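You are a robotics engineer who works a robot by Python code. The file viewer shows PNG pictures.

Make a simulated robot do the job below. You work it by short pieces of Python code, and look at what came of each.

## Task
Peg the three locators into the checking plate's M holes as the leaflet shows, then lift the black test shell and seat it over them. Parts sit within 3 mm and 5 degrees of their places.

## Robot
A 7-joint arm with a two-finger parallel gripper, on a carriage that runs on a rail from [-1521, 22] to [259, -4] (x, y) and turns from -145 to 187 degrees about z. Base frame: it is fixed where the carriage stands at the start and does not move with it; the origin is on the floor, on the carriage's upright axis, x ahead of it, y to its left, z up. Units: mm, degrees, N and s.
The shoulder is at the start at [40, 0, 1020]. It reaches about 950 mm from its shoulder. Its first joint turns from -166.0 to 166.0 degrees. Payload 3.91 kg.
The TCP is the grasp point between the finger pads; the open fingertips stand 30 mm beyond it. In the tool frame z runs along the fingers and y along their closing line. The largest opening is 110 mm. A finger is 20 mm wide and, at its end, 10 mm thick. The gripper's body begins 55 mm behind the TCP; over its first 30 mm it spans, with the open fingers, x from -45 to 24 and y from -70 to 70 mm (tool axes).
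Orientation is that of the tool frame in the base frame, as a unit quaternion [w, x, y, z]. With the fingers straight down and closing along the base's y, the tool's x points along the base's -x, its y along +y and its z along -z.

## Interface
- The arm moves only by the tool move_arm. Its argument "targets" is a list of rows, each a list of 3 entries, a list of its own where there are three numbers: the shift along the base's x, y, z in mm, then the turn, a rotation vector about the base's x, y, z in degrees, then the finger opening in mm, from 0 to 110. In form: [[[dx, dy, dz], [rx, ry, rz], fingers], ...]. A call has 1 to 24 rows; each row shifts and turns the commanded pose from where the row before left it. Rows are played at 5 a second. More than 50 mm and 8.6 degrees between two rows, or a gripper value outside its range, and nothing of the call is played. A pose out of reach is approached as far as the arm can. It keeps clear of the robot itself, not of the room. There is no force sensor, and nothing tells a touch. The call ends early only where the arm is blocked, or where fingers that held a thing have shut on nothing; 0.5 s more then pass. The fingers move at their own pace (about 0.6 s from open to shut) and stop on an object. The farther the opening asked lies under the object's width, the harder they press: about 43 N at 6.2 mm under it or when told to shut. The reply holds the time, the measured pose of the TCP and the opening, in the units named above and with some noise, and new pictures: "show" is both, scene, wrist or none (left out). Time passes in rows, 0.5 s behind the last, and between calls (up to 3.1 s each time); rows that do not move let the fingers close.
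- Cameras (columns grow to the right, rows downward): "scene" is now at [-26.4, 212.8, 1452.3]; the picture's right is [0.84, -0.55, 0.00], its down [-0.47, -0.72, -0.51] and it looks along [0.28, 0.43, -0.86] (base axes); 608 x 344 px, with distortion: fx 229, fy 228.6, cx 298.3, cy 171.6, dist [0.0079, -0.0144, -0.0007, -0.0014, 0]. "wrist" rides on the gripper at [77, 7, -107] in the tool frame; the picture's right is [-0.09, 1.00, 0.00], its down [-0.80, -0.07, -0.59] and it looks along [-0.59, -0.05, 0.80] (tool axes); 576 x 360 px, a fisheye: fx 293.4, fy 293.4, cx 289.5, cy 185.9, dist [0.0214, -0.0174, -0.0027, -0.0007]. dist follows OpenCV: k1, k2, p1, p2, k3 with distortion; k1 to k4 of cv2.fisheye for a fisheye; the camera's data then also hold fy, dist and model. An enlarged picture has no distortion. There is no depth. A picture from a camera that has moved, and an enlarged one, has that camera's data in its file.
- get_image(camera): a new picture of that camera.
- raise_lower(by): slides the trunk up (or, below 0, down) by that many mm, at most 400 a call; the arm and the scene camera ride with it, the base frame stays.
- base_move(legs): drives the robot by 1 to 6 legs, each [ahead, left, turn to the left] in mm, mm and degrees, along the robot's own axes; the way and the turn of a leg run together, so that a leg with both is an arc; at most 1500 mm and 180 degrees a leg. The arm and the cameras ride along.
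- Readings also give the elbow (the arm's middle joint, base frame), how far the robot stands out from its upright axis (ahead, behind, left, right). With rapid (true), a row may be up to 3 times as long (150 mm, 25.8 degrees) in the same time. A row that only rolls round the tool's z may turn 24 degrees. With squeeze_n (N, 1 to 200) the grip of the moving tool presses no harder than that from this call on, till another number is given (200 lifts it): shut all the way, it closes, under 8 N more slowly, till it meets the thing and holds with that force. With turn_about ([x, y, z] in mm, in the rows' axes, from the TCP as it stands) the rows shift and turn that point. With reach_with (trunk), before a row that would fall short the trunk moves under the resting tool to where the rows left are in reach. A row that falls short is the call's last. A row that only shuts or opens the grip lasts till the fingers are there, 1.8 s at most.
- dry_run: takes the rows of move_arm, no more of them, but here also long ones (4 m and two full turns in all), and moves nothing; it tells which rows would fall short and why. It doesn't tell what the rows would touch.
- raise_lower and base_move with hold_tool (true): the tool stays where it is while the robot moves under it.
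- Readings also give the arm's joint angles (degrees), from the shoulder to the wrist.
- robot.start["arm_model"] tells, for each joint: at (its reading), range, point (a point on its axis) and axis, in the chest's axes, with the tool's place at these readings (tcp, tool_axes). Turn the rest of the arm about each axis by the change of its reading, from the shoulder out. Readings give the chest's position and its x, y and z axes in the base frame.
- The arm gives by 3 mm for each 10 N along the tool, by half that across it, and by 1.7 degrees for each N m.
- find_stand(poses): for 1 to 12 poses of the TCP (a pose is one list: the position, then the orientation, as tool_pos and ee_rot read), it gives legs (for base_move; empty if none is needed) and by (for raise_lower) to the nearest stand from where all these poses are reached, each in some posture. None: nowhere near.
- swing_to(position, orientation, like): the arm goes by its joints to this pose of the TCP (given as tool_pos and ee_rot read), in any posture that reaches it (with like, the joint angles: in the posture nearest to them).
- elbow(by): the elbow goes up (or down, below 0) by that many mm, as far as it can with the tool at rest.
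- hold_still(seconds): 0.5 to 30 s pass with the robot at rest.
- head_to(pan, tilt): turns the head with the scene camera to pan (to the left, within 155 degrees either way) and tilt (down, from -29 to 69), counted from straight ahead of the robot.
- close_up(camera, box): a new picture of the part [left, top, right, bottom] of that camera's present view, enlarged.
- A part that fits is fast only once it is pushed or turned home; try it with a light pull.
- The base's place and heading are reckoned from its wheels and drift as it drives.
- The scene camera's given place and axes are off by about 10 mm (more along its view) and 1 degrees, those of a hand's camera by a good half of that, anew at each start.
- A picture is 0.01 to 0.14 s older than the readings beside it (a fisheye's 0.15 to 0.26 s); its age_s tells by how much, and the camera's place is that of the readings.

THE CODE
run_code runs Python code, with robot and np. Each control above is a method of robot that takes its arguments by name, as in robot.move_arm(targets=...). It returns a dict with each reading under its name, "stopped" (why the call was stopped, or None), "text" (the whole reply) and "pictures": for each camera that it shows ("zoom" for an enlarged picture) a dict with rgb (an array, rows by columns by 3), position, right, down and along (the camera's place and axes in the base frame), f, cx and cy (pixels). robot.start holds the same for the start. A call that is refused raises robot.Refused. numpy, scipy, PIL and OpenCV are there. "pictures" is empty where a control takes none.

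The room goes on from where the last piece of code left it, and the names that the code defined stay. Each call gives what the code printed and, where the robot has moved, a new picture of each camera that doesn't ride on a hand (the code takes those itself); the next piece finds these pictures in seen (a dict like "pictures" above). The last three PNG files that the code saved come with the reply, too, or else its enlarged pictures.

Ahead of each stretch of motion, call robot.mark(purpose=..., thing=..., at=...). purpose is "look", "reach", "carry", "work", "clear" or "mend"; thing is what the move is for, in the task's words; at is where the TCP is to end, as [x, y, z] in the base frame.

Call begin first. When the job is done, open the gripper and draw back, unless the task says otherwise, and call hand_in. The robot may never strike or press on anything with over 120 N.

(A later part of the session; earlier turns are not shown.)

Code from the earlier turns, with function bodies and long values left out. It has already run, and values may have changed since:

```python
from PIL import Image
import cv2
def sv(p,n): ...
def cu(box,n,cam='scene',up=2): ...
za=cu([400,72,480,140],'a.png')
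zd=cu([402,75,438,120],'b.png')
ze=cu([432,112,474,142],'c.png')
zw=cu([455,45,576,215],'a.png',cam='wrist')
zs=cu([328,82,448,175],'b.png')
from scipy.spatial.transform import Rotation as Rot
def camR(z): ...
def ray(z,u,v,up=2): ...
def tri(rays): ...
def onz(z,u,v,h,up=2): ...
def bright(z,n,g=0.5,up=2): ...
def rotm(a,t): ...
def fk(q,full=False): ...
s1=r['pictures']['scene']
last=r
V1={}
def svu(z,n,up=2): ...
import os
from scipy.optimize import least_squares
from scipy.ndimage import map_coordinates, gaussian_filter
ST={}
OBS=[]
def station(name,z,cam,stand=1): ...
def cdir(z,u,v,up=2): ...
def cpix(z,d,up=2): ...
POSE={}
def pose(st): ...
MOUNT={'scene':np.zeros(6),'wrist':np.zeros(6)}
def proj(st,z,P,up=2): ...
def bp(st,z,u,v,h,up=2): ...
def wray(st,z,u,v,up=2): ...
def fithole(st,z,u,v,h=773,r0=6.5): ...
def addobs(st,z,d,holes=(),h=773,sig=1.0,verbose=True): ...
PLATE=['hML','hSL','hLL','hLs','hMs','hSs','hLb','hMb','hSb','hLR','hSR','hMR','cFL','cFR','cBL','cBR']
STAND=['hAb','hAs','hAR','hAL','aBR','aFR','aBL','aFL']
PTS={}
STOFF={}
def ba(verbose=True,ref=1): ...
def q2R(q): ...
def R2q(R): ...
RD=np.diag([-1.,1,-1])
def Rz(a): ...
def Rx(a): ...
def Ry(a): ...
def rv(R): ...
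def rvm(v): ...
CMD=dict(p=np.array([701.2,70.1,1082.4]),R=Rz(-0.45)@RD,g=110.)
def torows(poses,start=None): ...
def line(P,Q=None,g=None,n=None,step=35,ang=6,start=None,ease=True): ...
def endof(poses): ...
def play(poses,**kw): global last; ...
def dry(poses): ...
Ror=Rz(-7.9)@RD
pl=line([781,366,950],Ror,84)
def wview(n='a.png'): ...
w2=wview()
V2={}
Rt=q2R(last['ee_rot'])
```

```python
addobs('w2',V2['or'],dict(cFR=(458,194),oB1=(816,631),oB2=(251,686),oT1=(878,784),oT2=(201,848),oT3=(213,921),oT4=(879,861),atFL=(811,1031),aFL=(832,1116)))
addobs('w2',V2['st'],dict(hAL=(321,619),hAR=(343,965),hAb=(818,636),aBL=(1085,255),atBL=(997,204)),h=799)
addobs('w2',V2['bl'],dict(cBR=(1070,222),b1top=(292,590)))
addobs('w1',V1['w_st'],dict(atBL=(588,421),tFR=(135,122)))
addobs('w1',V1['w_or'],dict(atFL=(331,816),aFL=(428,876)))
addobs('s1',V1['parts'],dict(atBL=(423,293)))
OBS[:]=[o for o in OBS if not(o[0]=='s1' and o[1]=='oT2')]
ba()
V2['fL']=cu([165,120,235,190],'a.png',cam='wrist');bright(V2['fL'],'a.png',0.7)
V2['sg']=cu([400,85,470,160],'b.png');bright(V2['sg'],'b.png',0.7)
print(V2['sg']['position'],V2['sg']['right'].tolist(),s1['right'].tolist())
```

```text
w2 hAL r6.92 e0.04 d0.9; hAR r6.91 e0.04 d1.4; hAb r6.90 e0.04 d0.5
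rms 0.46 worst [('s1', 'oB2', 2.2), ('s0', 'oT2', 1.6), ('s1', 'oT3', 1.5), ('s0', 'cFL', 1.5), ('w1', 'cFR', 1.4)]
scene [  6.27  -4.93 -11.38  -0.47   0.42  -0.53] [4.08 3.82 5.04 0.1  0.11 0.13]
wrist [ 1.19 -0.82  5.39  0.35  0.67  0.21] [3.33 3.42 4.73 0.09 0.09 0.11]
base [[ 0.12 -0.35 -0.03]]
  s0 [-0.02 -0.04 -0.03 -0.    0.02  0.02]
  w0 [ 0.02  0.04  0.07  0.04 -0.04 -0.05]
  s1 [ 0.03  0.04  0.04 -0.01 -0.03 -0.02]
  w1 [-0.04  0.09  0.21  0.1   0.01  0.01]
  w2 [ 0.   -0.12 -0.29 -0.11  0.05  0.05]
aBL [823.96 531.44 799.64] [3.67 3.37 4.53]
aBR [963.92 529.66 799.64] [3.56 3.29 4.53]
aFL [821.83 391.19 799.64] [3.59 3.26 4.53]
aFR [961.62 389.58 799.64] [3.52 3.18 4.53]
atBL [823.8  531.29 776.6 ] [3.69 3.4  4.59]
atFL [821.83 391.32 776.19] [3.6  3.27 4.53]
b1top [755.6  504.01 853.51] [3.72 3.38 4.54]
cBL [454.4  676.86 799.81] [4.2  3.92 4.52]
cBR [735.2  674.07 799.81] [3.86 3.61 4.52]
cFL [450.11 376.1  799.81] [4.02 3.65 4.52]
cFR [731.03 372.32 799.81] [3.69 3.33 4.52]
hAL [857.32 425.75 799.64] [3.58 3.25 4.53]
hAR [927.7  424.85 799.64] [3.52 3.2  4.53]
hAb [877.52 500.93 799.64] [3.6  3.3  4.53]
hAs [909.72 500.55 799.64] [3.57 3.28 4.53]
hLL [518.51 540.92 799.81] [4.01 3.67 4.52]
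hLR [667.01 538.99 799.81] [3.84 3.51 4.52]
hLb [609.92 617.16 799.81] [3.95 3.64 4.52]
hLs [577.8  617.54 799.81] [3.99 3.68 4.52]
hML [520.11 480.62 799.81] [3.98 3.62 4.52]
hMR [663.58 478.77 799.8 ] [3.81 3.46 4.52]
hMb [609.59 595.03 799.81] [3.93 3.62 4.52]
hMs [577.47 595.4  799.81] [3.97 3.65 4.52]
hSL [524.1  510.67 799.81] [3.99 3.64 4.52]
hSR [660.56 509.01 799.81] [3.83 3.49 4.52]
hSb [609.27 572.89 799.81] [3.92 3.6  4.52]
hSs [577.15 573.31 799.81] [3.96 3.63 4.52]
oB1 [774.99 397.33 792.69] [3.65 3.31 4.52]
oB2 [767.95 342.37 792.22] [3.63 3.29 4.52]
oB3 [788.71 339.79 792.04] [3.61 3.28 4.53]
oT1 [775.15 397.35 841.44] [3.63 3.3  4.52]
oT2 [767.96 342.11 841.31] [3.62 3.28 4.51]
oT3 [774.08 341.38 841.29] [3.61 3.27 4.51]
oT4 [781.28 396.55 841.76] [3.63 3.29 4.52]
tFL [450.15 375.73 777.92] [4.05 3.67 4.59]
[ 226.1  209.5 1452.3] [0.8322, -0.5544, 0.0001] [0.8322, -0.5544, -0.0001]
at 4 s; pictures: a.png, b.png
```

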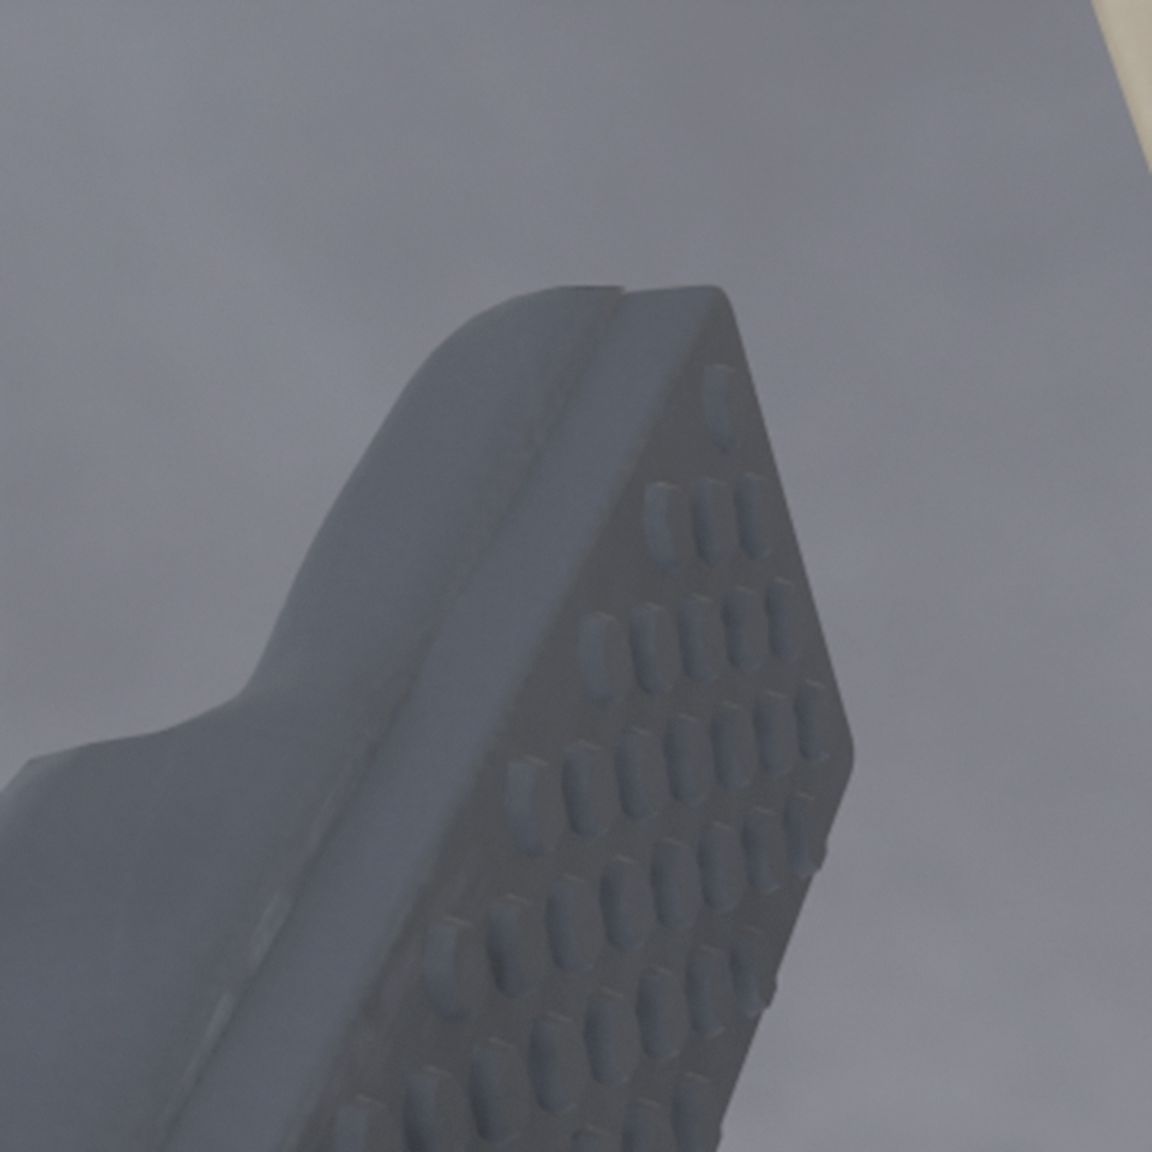

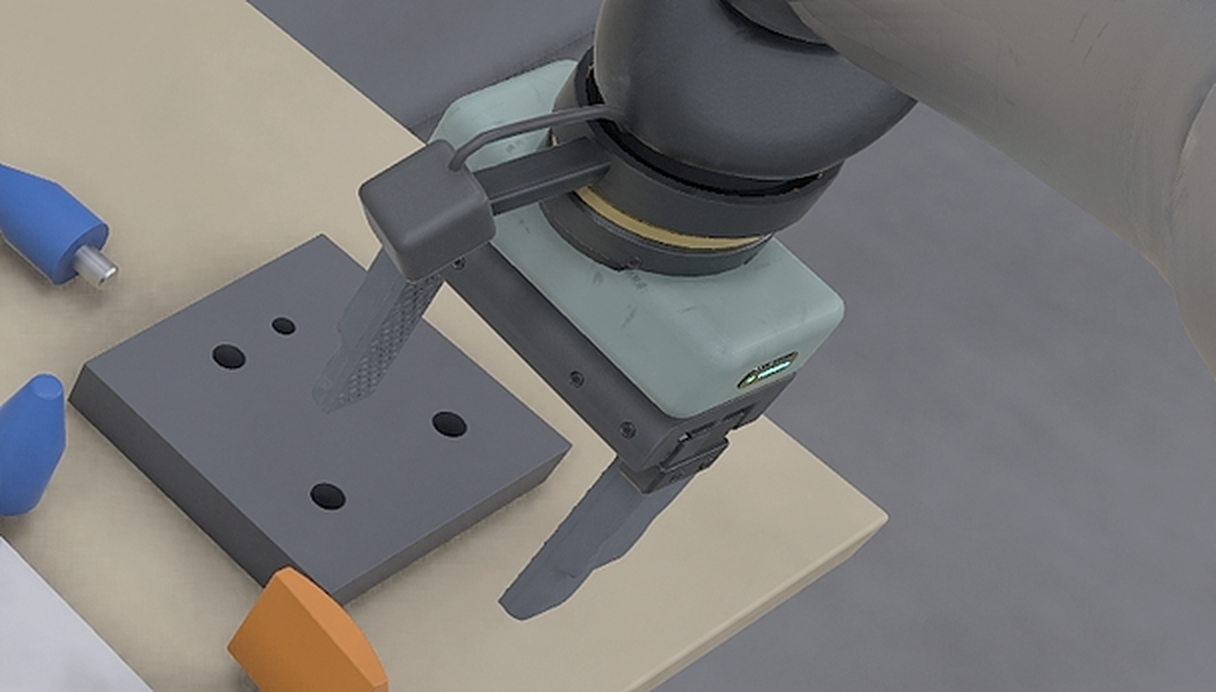

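```python
a5=np.radians(5);tl=np.arctan2(0.5935,0.8048)
RC=np.stack([[-np.sin(a5),np.cos(a5),0],[-np.cos(tl)*np.cos(a5),-np.cos(tl)*np.sin(a5),-np.sin(tl)],[-np.sin(tl)*np.cos(a5),-np.sin(tl)*np.sin(a5),np.cos(tl)]],1);PC=np.array([77.2,6.75,-107.])
print(RC.T.round(4).tolist())
FO=[(cdir(V2['fL'],722,284),[10,-42.3,30]),(cdir(V2['fL'],856,755),[-10,-42.3,30]),(cdir(V2['st'],391,443),[10,42.3,30]),(cdir(V2['st'],369,660),[-10,42.3,30])]
Rm=RC@rvm(MOUNT['wrist'][3:])
p,e=tri([(np.array(P,float),Rm@d) for d,P in FO]);print(p,np.round(e,2),'in cam frame',(p-PC)@RC)
for d,P in FO:
    dd=Rm@d;print(p+dd*(30-p[2])/dd[2])
# fingertips by the scene camera
station('s2',V2['sg'],'scene')
def toolpose(st):
    p,R=pose(st);m=MOUNT['wrist'];Rt=R@rvm(m[3:]).T@RC.T;return p-Rt@(PC+RC@m[:3]),Rt
pt,Rt=toolpose('w2');print(pt,rv(Rt@RD.T))
for P in ([10,-42.2,30],[10,42.2,30],[-10,42.2,30]): print(proj('s2',V2['sg'],pt+Rt@np.array(P)))
```

```text
[[-0.0872, 0.9962, 0.0], [-0.8018, -0.0701, -0.5935], [-0.5913, -0.0517, 0.8048]]
[  70.12    3.17 -103.67] [0.42 0.49 0.4  0.34] in cam frame [-2.95  3.95  7.05]
[  9.55 -42.44  30.  ]
[ -9.43 -42.31  30.  ]
[ 9.57 42.41 30.  ]
[-9.63 42.36 30.  ]
[780.47 362.76 948.89] [-0.21 -0.02 -7.85]
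[521.92 601.35]
[351.29 417.3 ]
[397.95 398.05]
at 4 s; pictures: none, as the robot has not moved
```

```python
import inspect
FOBS=[(d,np.array([np.sign(P[0])*9.55,P[1],P[2]])) for d,P in FO]
SIGN=np.array([.4,.4,.4,.08,.08,.08])
def ba(verbose=True,ref=1):
    sts=[s for s in ST if any(o[0]==s for o in OBS)]
    names=sorted({o[1] for o in OBS if len({p[0] for p in OBS if p[1]==o[1]})>=2 or o[1] in PLATE+STAND})
    obs=[o for o in OBS if o[1] in names]
    stands=sorted({ST[s]['stand'] for s in sts}-{ref})
    for n in names:
        if n not in PTS:
            rr=[(pose(o[0])[0],pose(o[0])[1]@o[2]) for o in obs if o[1]==n]
            PTS[n]=tri(rr)[0] if len({o[0] for o in obs if o[1]==n})>1 else rr[0][0]+rr[0][1]*(799-rr[0][0][2])/rr[0][1][2]
    si=np.array([sts.index(o[0]) for o in obs]);ni=np.array([names.index(o[1]) for o in obs]);D=np.array([o[2] for o in obs]);S=np.array([o[3] for o in obs])
    E1=np.cross(D,[0,1,0]);E1/=np.linalg.norm(E1,axis=1)[:,None];E2=np.cross(D,E1)
    ip=[names.index(n) for n in names if n in PLATE];ia=[names.index(n) for n in names if n in STAND]
    ns,nb=len(sts),len(stands)
    FD=np.array([f[0] for f in FOBS]);FP=np.array([f[1] for f in FOBS])
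    def unpack(x):
        M={'scene':x[:6],'wrist':x[6:12]};B=x[12:12+3*nb].reshape(-1,3);N=x[12+3*nb:12+3*nb+6*ns].reshape(-1,6);P=x[12+3*nb+6*ns:].reshape(-1,3)
        RM={k:Rot.from_rotvec(np.radians(m[3:])).as_matrix() for k,m in M.items()};RN=Rot.from_rotvec(np.radians(N[:,3:])).as_matrix()
        ps=[];Rs=[]
        for i,s in enumerate(sts):
            s=ST[s];p=s['p']+s['R']@M[s['cam']][:3]+N[i,:3];R=RN[i]@s['R']@RM[s['cam']]
            if s['stand']!=ref:
                b=B[stands.index(s['stand'])];Rb=rotm([0,0,1],np.radians(b[2]));p=Rb@p+[b[0],b[1],0];R=Rb@R
            ps.append(p);Rs.append(R)
        return M,B,N,P,np.array(ps),np.array(Rs),RM
    def res(x):
        M,B,N,P,ps,Rs,RM=unpack(x)
        d=np.einsum('nji,nj->ni',Rs[si],P[ni]-ps[si]);d/=np.linalg.norm(d,axis=1)[:,None]
        e=np.concatenate([(d*E1).sum(1)/S,(d*E2).sum(1)/S]);e=np.sign(e)*np.sqrt(2*4*(np.sqrt(1+e*e/4)-1))
        f=np.cross(FP-(PC+RC@M['wrist'][:3]),FD@(RC@RM['wrist']).T).ravel()/0.6
        return np.concatenate([e,f,M['scene']/[7,7,12,.7,.7,.7],M['wrist']/[4,4,7,.4,.4,.4],(B/[4,3,.3]).ravel(),(N/SIGN).ravel(),(P[ip,2]-P[ip,2].mean())/0.05,(P[ia,2]-P[ia,2].mean())/0.05])
    x0=np.concatenate([MOUNT['scene'],MOUNT['wrist'],np.zeros(3*nb+6*ns),np.array([PTS[n] for n in names]).ravel()])
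    s=least_squares(lambda y:res(y-10),x0+10,method='lm');s.x=s.x-10
    M,B,N,P,ps,Rs,RM=unpack(s.x);MOUNT.update(M)
    sd=np.sqrt(np.diag(np.linalg.inv(s.jac.T@s.jac)))
    for i,n in enumerate(names): PTS[n]=P[i]
    for i,n in enumerate(sts): POSE[n]=(ps[i],Rs[i])
    for i,b in enumerate(stands): STOFF[b]=B[i]
    e=np.hypot(s.fun[:len(obs)],s.fun[len(obs):2*len(obs)])
    print('rms',np.sqrt((e**2).mean()/2).round(2),'worst',[(obs[i][0],obs[i][1],round(float(e[i]),1)) for i in np.argsort(-e)[:5]])
    print('scene',M['scene'],sd[:6]);print('wrist',M['wrist'],sd[6:12]);print('base',B)
    if verbose:
        for i,n in enumerate(sts): print(' ',n,N[i])
    sp=sd[12+3*nb+6*ns:].reshape(-1,3)
    for i,n in enumerate(names):
        if verbose is True or (verbose and n in verbose): print(n,P[i],sp[i])
addobs('s2',V2['sg'],dict(hAb=(228,356),hAs=(283,325),hAR=(449,424),hAL=(327,496),aBR=(323,234),aFR=(572,445),aBL=(86,363)),h=799)
KEY=['hML','hMR','hMs','hMb','oB1','oB2','oB3','oT1','oT2','b1top','atFL','atBL','tFL']
ba(KEY)
pt,Rt=toolpose('w2');print(pt,rv(Rt@RD.T))
for P in ([10,-42.2,30],[10,42.2,30],[-10,42.2,30]): print(proj('s2',V2['sg'],pt+Rt@np.array(P)))
```

```text
s2 hAb r6.84 e0.07 d0.6; hAs r4.83 e0.04 d0.8; hAR r6.85 e0.06 d0.1; hAL r6.84 e0.07 d0.5
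rms 0.46 worst [('s1', 'oB2', 2.2), ('s0', 'oT2', 1.7), ('s1', 'oT3', 1.5), ('s0', 'cFL', 1.5), ('w1', 'cFR', 1.4)]
scene [ 12.95  -4.34 -12.8   -0.51   0.43  -0.58] [1.36 1.67 1.86 0.1  0.1  0.13]
wrist [-2.91  3.9   7.26  0.35  0.68  0.15] [0.4  0.41 1.06 0.09 0.09 0.1 ]
base [[ 0.38 -0.55 -0.03]]
  s0 [ 0.01 -0.06 -0.09  0.01  0.03  0.03]
  w0 [-0.01  0.05  0.11  0.04 -0.03 -0.04]
  s1 [ 0.04  0.08  0.05 -0.01 -0.01 -0.02]
  w1 [-0.1   0.12  0.25  0.09  0.02  0.01]
  w2 [ 0.07 -0.15 -0.39 -0.09  0.04  0.05]
  s2 [-0.02 -0.05  0.06 -0.01 -0.02 -0.01]
atBL [827.36 525.91 778.34] [0.98 0.98 1.38]
atFL [825.53 386.22 777.96] [0.81 0.65 1.2 ]
b1top [759.33 498.67 855.11] [0.86 0.78 1.15]
hML [524.24 475.17 801.51] [0.91 0.92 1.15]
hMR [667.47 473.42 801.51] [0.85 0.77 1.15]
hMb [613.44 589.4  801.51] [0.99 1.03 1.15]
hMs [581.37 589.75 801.51] [1.   1.06 1.15]
oB1 [778.77 392.18 794.45] [0.78 0.62 1.15]
oB2 [771.8  337.33 793.98] [0.74 0.57 1.14]
oB3 [792.5  334.74 793.84] [0.79 0.61 1.19]
oT1 [778.92 392.21 843.14] [0.75 0.58 1.11]
oT2 [771.81 337.09 843.01] [0.72 0.54 1.1 ]
tFL [454.47 370.39 779.71] [1.01 1.   1.48]
[780.55 362.75 948.79] [-0.2  -0.03 -7.85]
[497.28 599.53]
[328.61 415.78]
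[375.32 396.63]
at 4 s; pictures: none, as the robot has not moved
```

```python
def overlay(st,z,curves,n,g=0.8,up=2,crop=None,k=1):
    a=((np.asarray(z['rgb'])/255.)**g*255).astype(np.uint8)
    U=up*k;im=cv2.resize(a,None,fx=U,fy=U,interpolation=cv2.INTER_CUBIC)
    cols=[(0,255,0),(255,0,0),(0,255,255),(255,0,255),(255,255,0)]
    for i,c in enumerate(curves):
        col=cols[0]
        if isinstance(c,tuple): c,j=c;col=cols[j]
        uv=proj(st,z,c,U);cv2.polylines(im,[np.round(uv*16).astype(np.int32)],False,col,1,cv2.LINE_AA,4)
    if crop: im=im[crop[1]*k:crop[3]*k,crop[0]*k:crop[2]*k]
    Image.fromarray(im).save(n)
def circ(c,r,ax=(0,0,1),n=48):
    ax=np.array(ax,float);ax/=np.linalg.norm(ax);e1=np.cross(ax,[1,0,0] if abs(ax[0])<.9 else [0,1,0]);e1/=np.linalg.norm(e1);e2=np.cross(ax,e1);t=np.linspace(0,2*np.pi,n+1)
    return np.array(c)+r*(np.cos(t)[:,None]*e1+np.sin(t)[:,None]*e2)
# orange frame: origin at the middle of the flat face's lower edge, X from small to big pin, Y into the body
def orange_model(o,R,d=13):
    T=lambda P:np.array(P,float)@R.T+o
    c=[T([[-28,0,0],[28,0,0],[28,0,50],[-28,0,50],[-28,0,0],[-28,21,0]]),T([[28,0,0],[28,21,0],[28,21,26]])]
    for x,r in ((-16,3.9),(16,5.9)): c+=[(T(circ([x,d,-15],r)),1)]
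    return c
Oo=np.array([775.25,364.7,793.9]);Ro=Rz(-97.3)
overlay('s0',ze,orange_model(Oo,Ro),'a.png',crop=(330,300,730,640),k=3)
overlay('w1',V1['w_or'],orange_model(Oo,Ro),'b.png',crop=(60,460,460,780),k=3)
overlay('w2',V2['or'],orange_model(Oo,Ro),'c.png',crop=(150,580,950,1050))
```

```text
at 4 s; pictures: a.png, b.png, c.png
```

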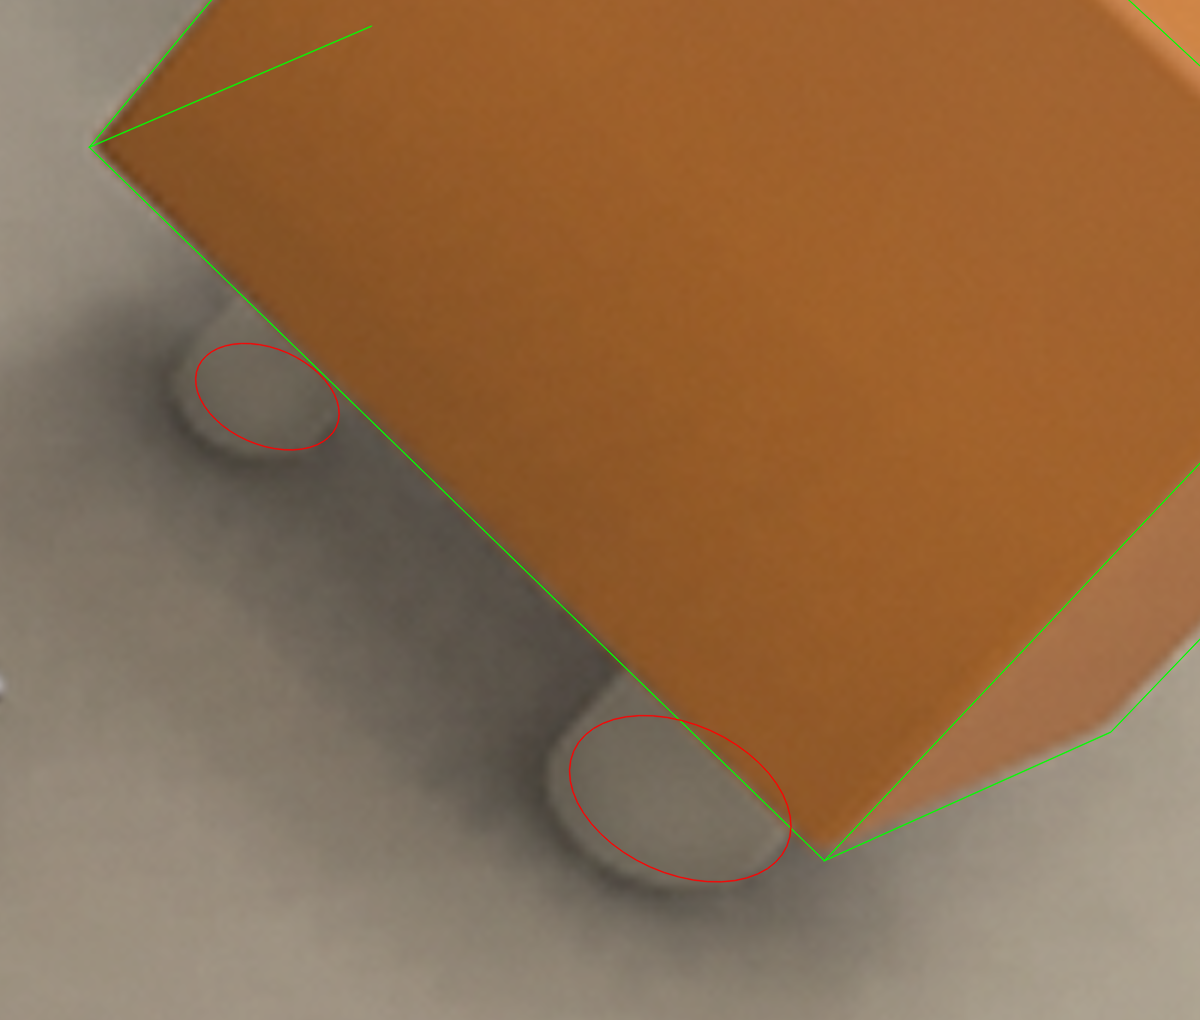

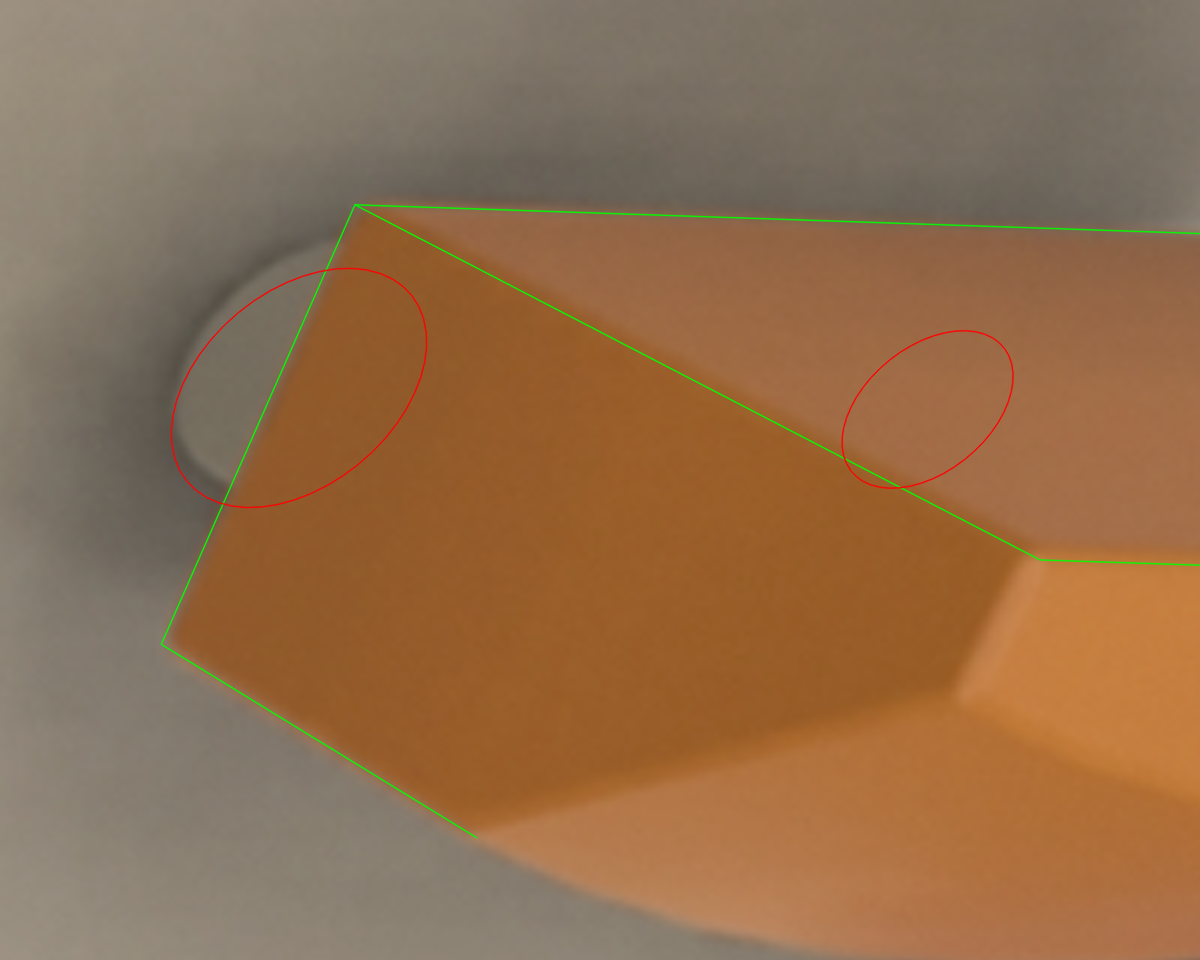

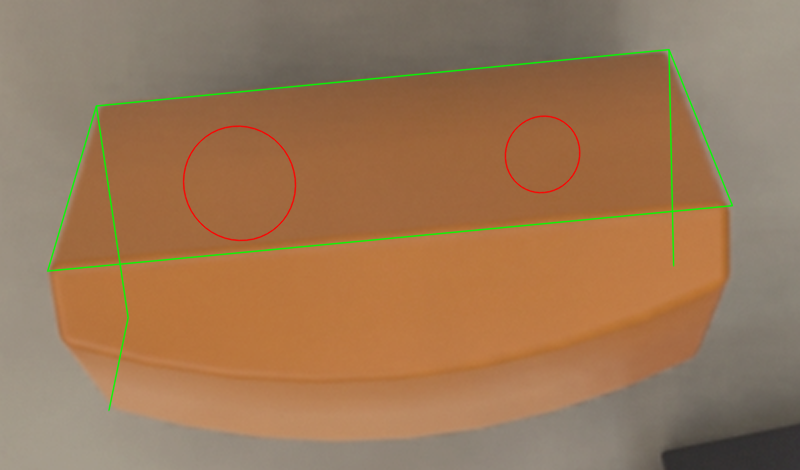

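```python
CMD['p']=np.array([780.5,363.0,949.0]);CMD['R']=rvm([-0.15,0,-7.85])@RD
Ror=Rz(-7.3)@RD
pl=line([786.2,363.3,830],Ror,72,n=5)
robot.mark(purpose='reach',thing='orange locator',at=[786.2,363.3,830])
play(pl)
V3={}
V3['or']=cu([200,70,390,230],'a.png',cam='wrist');station('w3',V3['or'],'wrist')
print(toolpose('w3')[0],rv(toolpose('w3')[1]@RD.T))
overlay('w3',V3['or'],orange_model(Oo,Ro,12),'a.png')
```

```text
t 5.7 stopped None | pos [787.4, 366.0, 829.6] err [ 1.2  2.7 -0.4] roterr [ 0.11 -0.01 -0.04] grip 73.5 q [-32.7, 50.4, 7.1, 79.2, -6.9, 50.7, 48.5] chest [250.2, -3.2, 1020.1]
[787.03 364.45 831.06] [ 0.13 -0.06 -7.36]
at 6 s; pictures: scene, a.png
```

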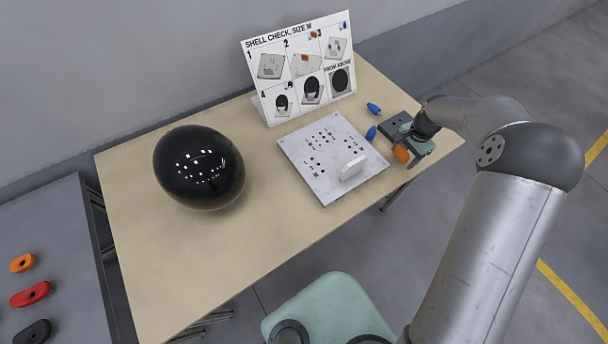

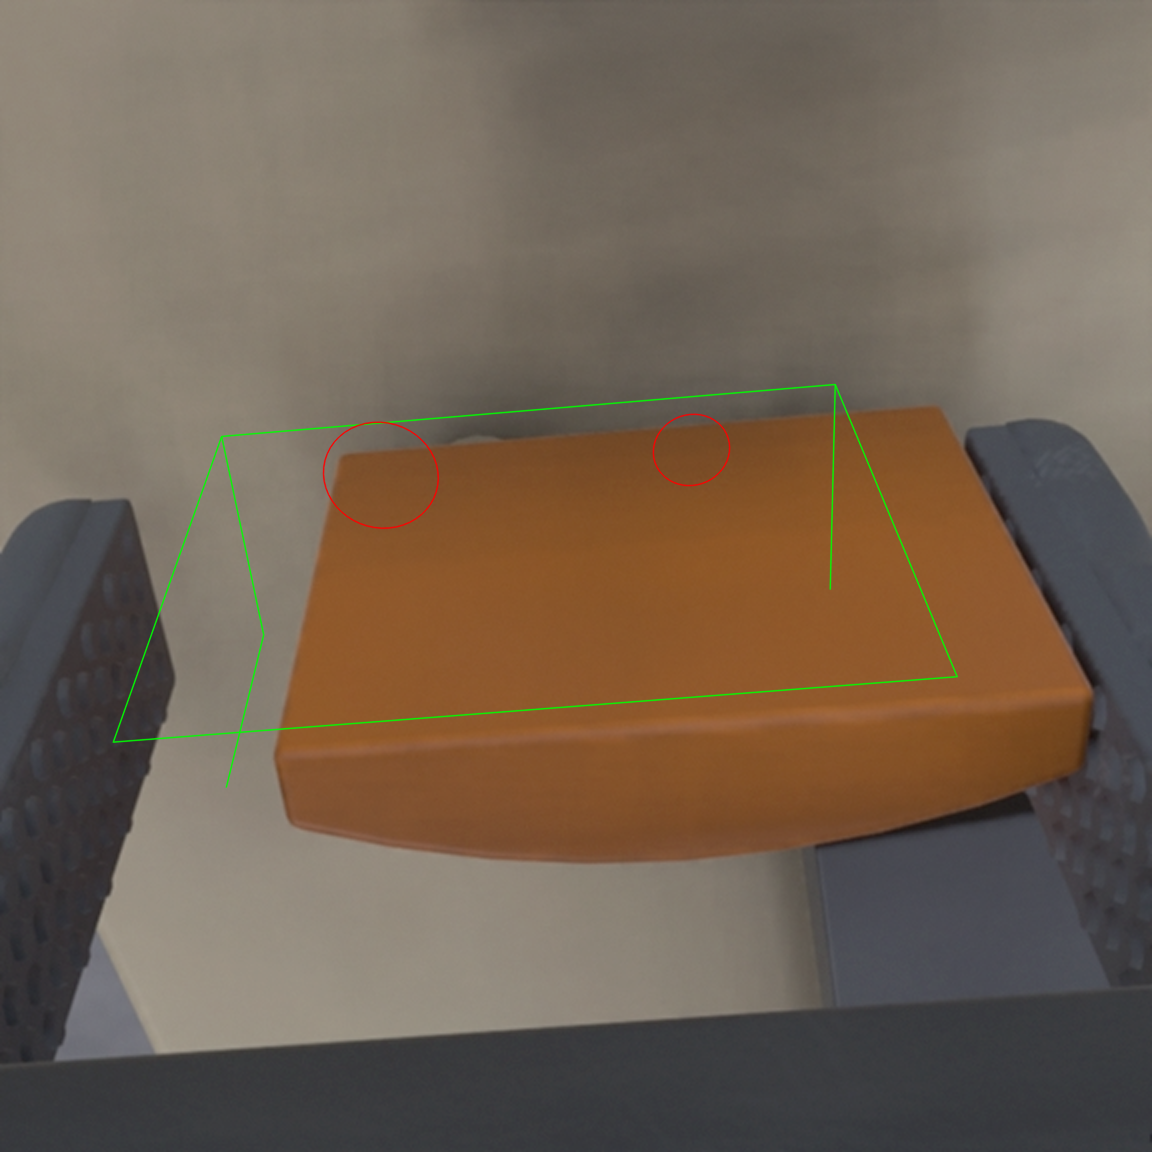

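```python
V3['or2']=cu([200,70,390,230],'a.png',cam='wrist');station('w3',V3['or2'],'wrist')
print(V3['or']['position'],V3['or2']['position'],{k:V3['or2'][k] for k in('f','cx','cy','age_s')})
print(toolpose('w3')[0],rv(toolpose('w3')[1]@RD.T))
overlay('w3',V3['or2'],orange_model(Oo,Ro,12)+[np.array([PTS[k] for k in('atFL','aFL','aFR')])],'a.png')
V3['sg']=cu([365,110,440,175],'b.png');station('s3',V3['sg'],'scene')
pt,Rt=toolpose('w3')
def fingers(pt,Rt,w): return [(np.array([[10,s*w/2,-20],[10,s*w/2,30],[-10,s*w/2,30],[-10,s*w/2,-20]])@Rt.T+pt,2) for s in(1,-1)]
overlay('s3',V3['sg'],orange_model(Oo,Ro,12)+fingers(pt,Rt,73)+[circ(PTS[k],6.9) for k in ('hAL','hAb')],'b.png')
```

```text
[711.2 380.8 938. ] [711.2 380.8 938. ] {'f': 814.4, 'cx': 269.8, 'cy': 400.1, 'age_s': 0.175}
[787.03 364.45 831.06] [ 0.13 -0.06 -7.36]
at 6 s; pictures: a.png, b.png
```

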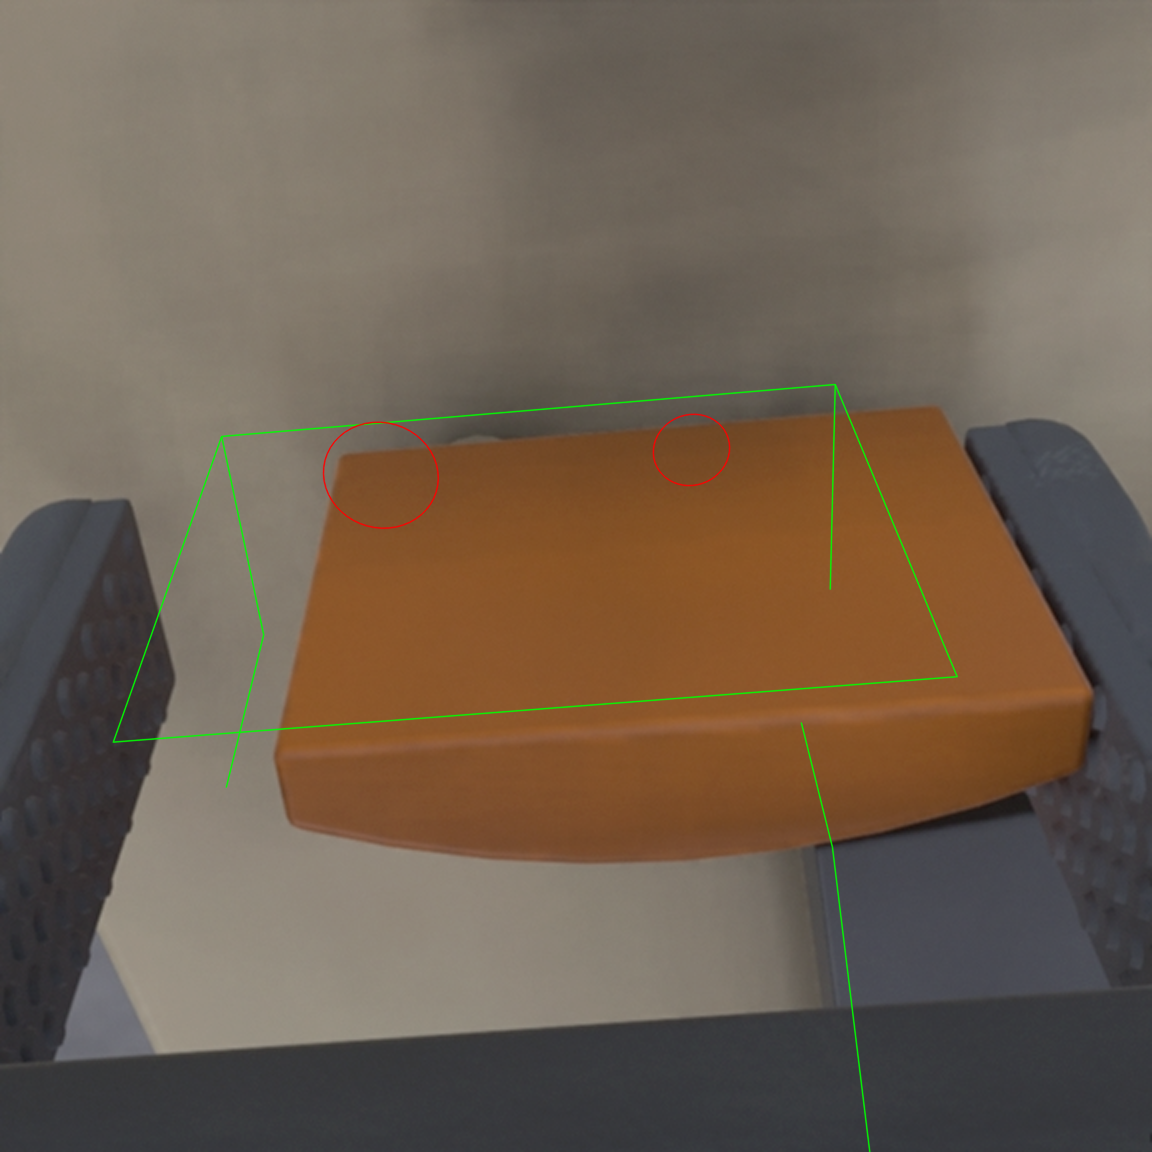

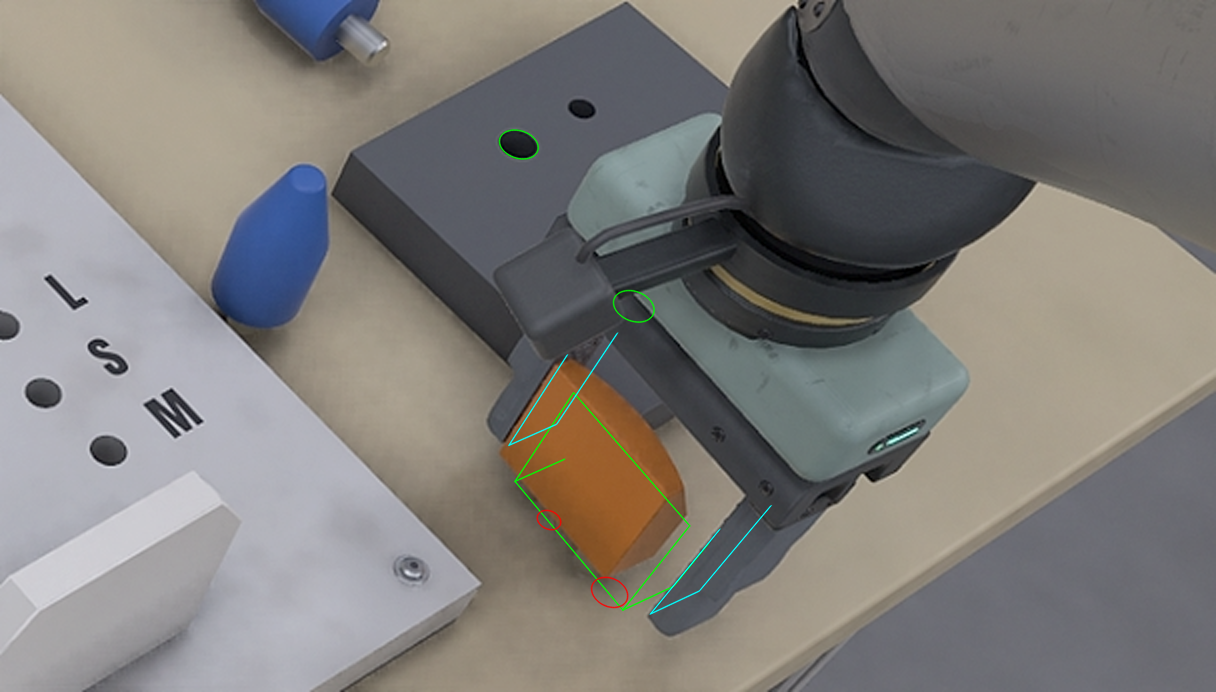

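```python
OC=dict(B1=[-27.7,0,0.1],B2=[27.7,0,0.1],B3=[27.7,20.8,0.1],T1=[-27.8,0,49.2],T2=[27.8,0,49.2],T3=[27.8,6.2,49.3],T4=[-27.8,6.2,49.3])
for k in OC: print(k,(PTS['o'+k]-Oo)@Ro)
def fit_orange(obs,o0,R0,upright=False):
    def f(x):
        R=rvm(x[3:])@R0;e=[(proj(st,z,o0+x[:3]+R@np.array(OC[k]))-uv)*w for st,z,d,w in obs for k,uv in d.items()]
        return np.concatenate(e+[x[3:5]*(100 if upright else 0.01)])
    s=least_squares(f,np.zeros(6));print('res',s.fun.round(1));return o0+s.x[:3],rvm(s.x[3:])@R0
ob=[('w3',V3['or2'],dict(B2=(341,455),B1=(938,406),T2=(275,755),T1=(1092,689),T3=(291,823),T4=(1088,768)),1)]
for u in (False,True):
    o,R=fit_orange(ob,Oo,Ro,u);print(o,rv(R@Ro.T),'pin mid in tool',(o+R@[0,11,0]-pt)@Rt)
print(bp('s3',V3['sg'],500,452,794),bp('s3',V3['sg'],608,578,794))
```

```text
B1 [-27.7   -0.     0.55]
B2 [27.59  0.06  0.08]
B3 [27.53 20.92 -0.06]
T1 [-27.76   0.14  49.24]
T2 [27.83  0.09 49.11]
T3 [27.77  6.24 49.09]
T4 [-27.75   6.32  49.56]
res [-1.   0.6  1.4 -0.3  0.5 -2.5  2.5  1.1  0.   2.6 -3.5 -1.5  0.  -0. ]
[779.8  374.27 792.9 ] [ 0.06 -0.24  0.01] pin mid in tool [-2.53  8.74 38.14]
res [-1.7 -0.7  0.8 -1.5  1.2 -1.9  2.4  1.8  0.6  2.9 -3.7 -1.1  0.1 -0.2]
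[779.69 374.25 792.85] [ 0.   -0.   -0.05] pin mid in tool [-2.42  8.69 38.24]
[783.14 403.6  794.  ] [776.67 348.05 794.  ]
at 6 s; pictures: none, as the robot has not moved
```

```python
tgt=CMD['p']+Rt@np.array([-2.4,8.7,1.0])
robot.mark(purpose='reach',thing='orange locator',at=tgt.round(1).tolist())
pl=line(tgt,None,68,n=2)+[(tgt,CMD['R'],62),(tgt,CMD['R'],45)]
play(pl)
V4={}
V4['or']=cu([200,70,390,230],'a.png',cam='wrist');station('w4',V4['or'],'wrist')
pt,Rt=toolpose('w4');print(pt,rv(Rt@RD.T))
overlay('w4',V4['or'],orange_model(o,R,12),'a.png')
```

```text
t 7.1 stopped None | pos [791.1, 373.5, 829.3] err [1.4  1.88 0.28] roterr [ 0.11 -0.01 -0.04] grip 55.4 q [-33.2, 51.5, 7.0, 77.0, -6.9, 51.8, 48.8] chest [250.2, -3.3, 1020.1]
[790.   373.31 829.77] [ 0.01 -0.06 -7.38]
at 7 s; pictures: scene, a.png
```

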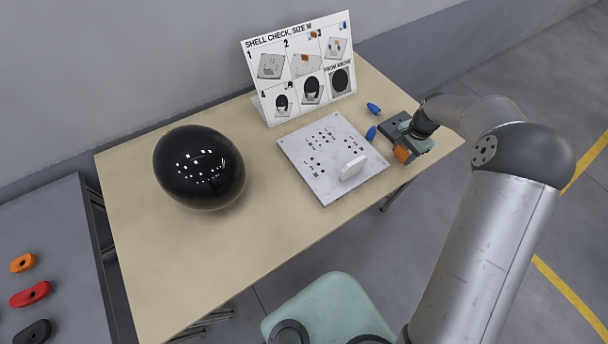

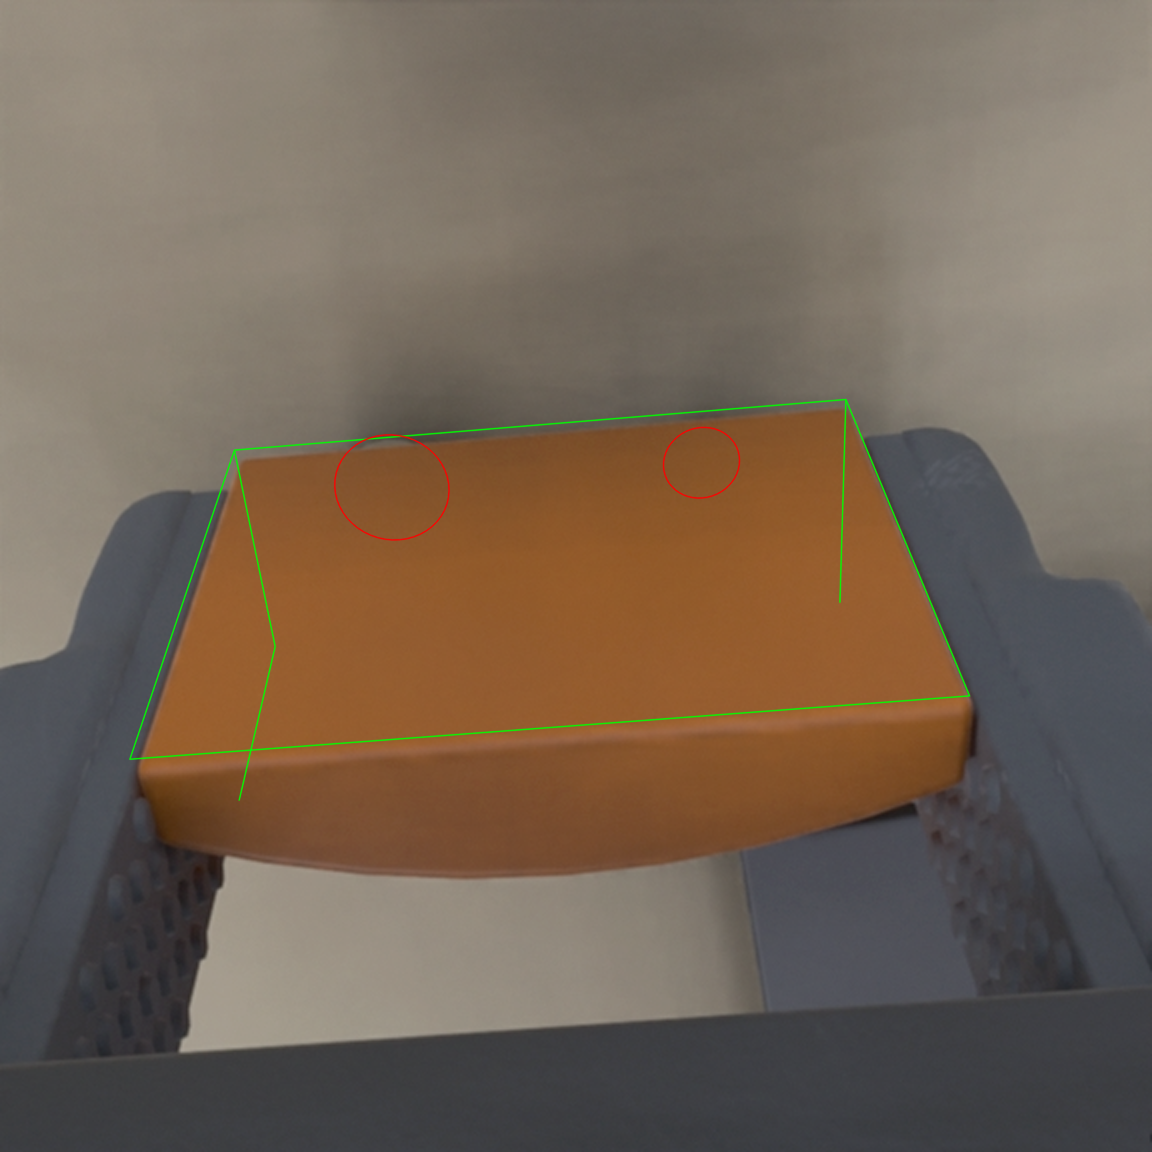

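```python
from math import comb
def bez(ctrl,Q=None,g=None,n=12,start=None,rot=(0,1),gr=(0,1),w=None,ease=0.6):
    s=start or CMD;C=np.array([s['p']]+[np.array(c,float) for c in ctrl]);m=len(C)-1
    Q=s['R'] if Q is None else Q;g=s['g'] if g is None else g
    if w is None: w=rv(Q@s['R'].T)
    tt=np.linspace(0,1,400);B=sum(comb(m,i)*((1-tt)**(m-i)*tt**i)[:,None]*C[i] for i in range(m+1))
    L=np.concatenate([[0],np.cumsum(np.linalg.norm(np.diff(B,axis=0),axis=1))]);L/=L[-1]
    t=np.arange(1,n+1)/n;e=(1-ease)*t+ease*(3*t*t-2*t**3);out=[]
    for a,b in zip(t,e):
        P=np.array([np.interp(b,L,B[:,j]) for j in range(3)])
        u=np.clip((a-rot[0])/(rot[1]-rot[0]),0,1);u=0.7*u+0.3*(3*u*u-2*u**3);v=np.clip((a-gr[0])/(gr[1]-gr[0]),0,1)
        out.append((P,rvm(w*u)@s['R'],s['g']+(g-s['g'])*v))
    return out
def chk(pl):
    rows=torows(pl);print(len(rows),'max step',max(np.linalg.norm(r[0]) for r in rows).round(1),'max turn',max(np.linalg.norm(r[1]) for r in rows).round(1))
CMD['p']=CMD['p']+[0.4,1.0,0.5]
Rpl=Rz(89.3)@RD
pl=bez([[790,373,990],[620,565,960],[597.4,588.6,885]],Rpl,n=15,rot=(0.1,1));chk(pl)
print(np.array([p[0] for p in pl]).round(0).tolist())
dry(pl)
robot.mark(purpose='carry',thing='orange locator',at=[597.4,588.6,838])
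play(pl)
w5=wview()
```

```text
15 max step 32.3 max turn 8.2
[[790.0, 373.0, 842.0], [788.0, 375.0, 860.0], [783.0, 381.0, 881.0], [773.0, 392.0, 903.0], [759.0, 408.0, 921.0], [740.0, 429.0, 935.0], [720.0, 452.0, 943.0], [699.0, 476.0, 946.0], [677.0, 500.0, 944.0], [657.0, 522.0, 940.0], [639.0, 543.0, 932.0], [623.0, 561.0, 921.0], [610.0, 574.0, 909.0], [602.0, 584.0, 896.0], [597.0, 589.0, 885.0]]
every row is in reach
t 10.5 stopped None | pos [597.4, 589.4, 884.1] err [ 0.   0.8 -0.9] roterr [ 0.08 -0.24  0.05] grip 55.4 q [-49.5, 56.1, 27.2, 62.9, -24.7, 66.0, -13.8] chest [250.2, -3.2, 1020.1]
at 11 s; pictures: scene, a.png
```

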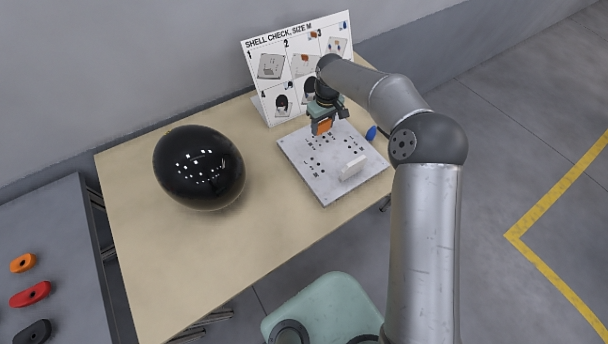

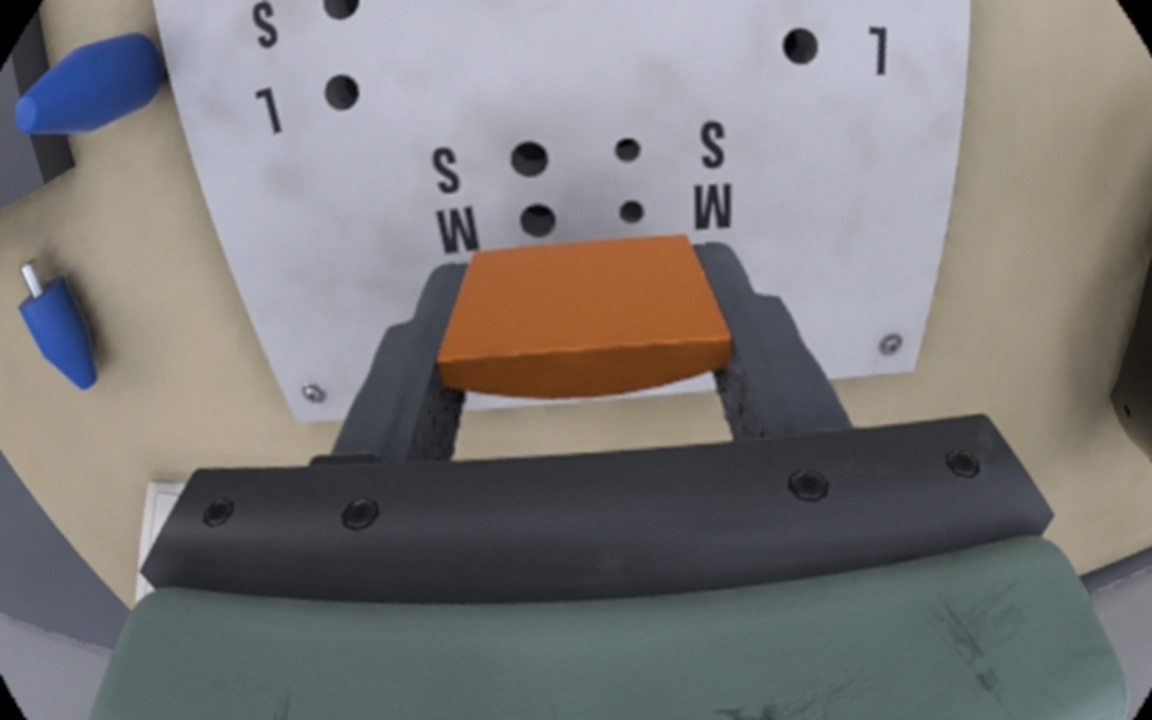

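```python
def autoholes(st,z,names):
    d={}
    H,W=z['rgb'].shape[:2]
    for k in names:
        uv=proj(st,z,circ(PTS[k],8))
        if uv.min()>0 and uv[:,0].max()<2*W and uv[:,1].max()<2*H: d[k]=tuple(proj(st,z,PTS[k]))
    addobs(st,z,d,h=PTS['hMb'][2])
V5={}
V5['or']=cu([205,50,385,210],'a.png',cam='wrist');station('w5',V5['or'],'wrist')
V5['pl']=cu([135,0,470,215],'b.png',cam='wrist')
V5['bl']=cu([0,10,100,200],'x.png',cam='wrist')
V5['sh']=cu([520,80,576,280],'x.png',cam='wrist')
V5['sg']=cu([296,105,350,155],'c.png');station('s5',V5['sg'],'scene');os.remove('x.png')
autoholes('w5',V5['or'],['hMs','hMb','hSs','hSb'])
autoholes('w5',V5['pl'],['hLL','hLR','hSL','hSR'])
autoholes('s5',V5['sg'],['hMs','hMb','hSs','hSb','hLR'])
print([proj('w5',V5['pl'],PTS[k]) for k in ('cBL','cBR')])
```

```text
w5 hMs r4.19 e0.00 d7.3; hMb r6.17 e0.01 d11.1; hSs r4.19 e0.00 d11.2; hSb r6.18 e0.01 d14.8
w5 hLL r6.09 e0.04 d7.8; hLR r6.10 e0.00 d13.9; hSL r6.12 e0.03 d12.5; hSR r6.12 e0.03 d18.0
s5 hMs r4.20 e0.03 d1.6; hMb r6.18 e0.04 d1.5; hSs r4.21 e0.04 d1.5; hSb r6.18 e0.04 d1.5; hLR r6.20 e0.04 d1.5
[array([993.02, 862.51]), array([114.71, 924.63])]
at 11 s; pictures: a.png, b.png, c.png
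```

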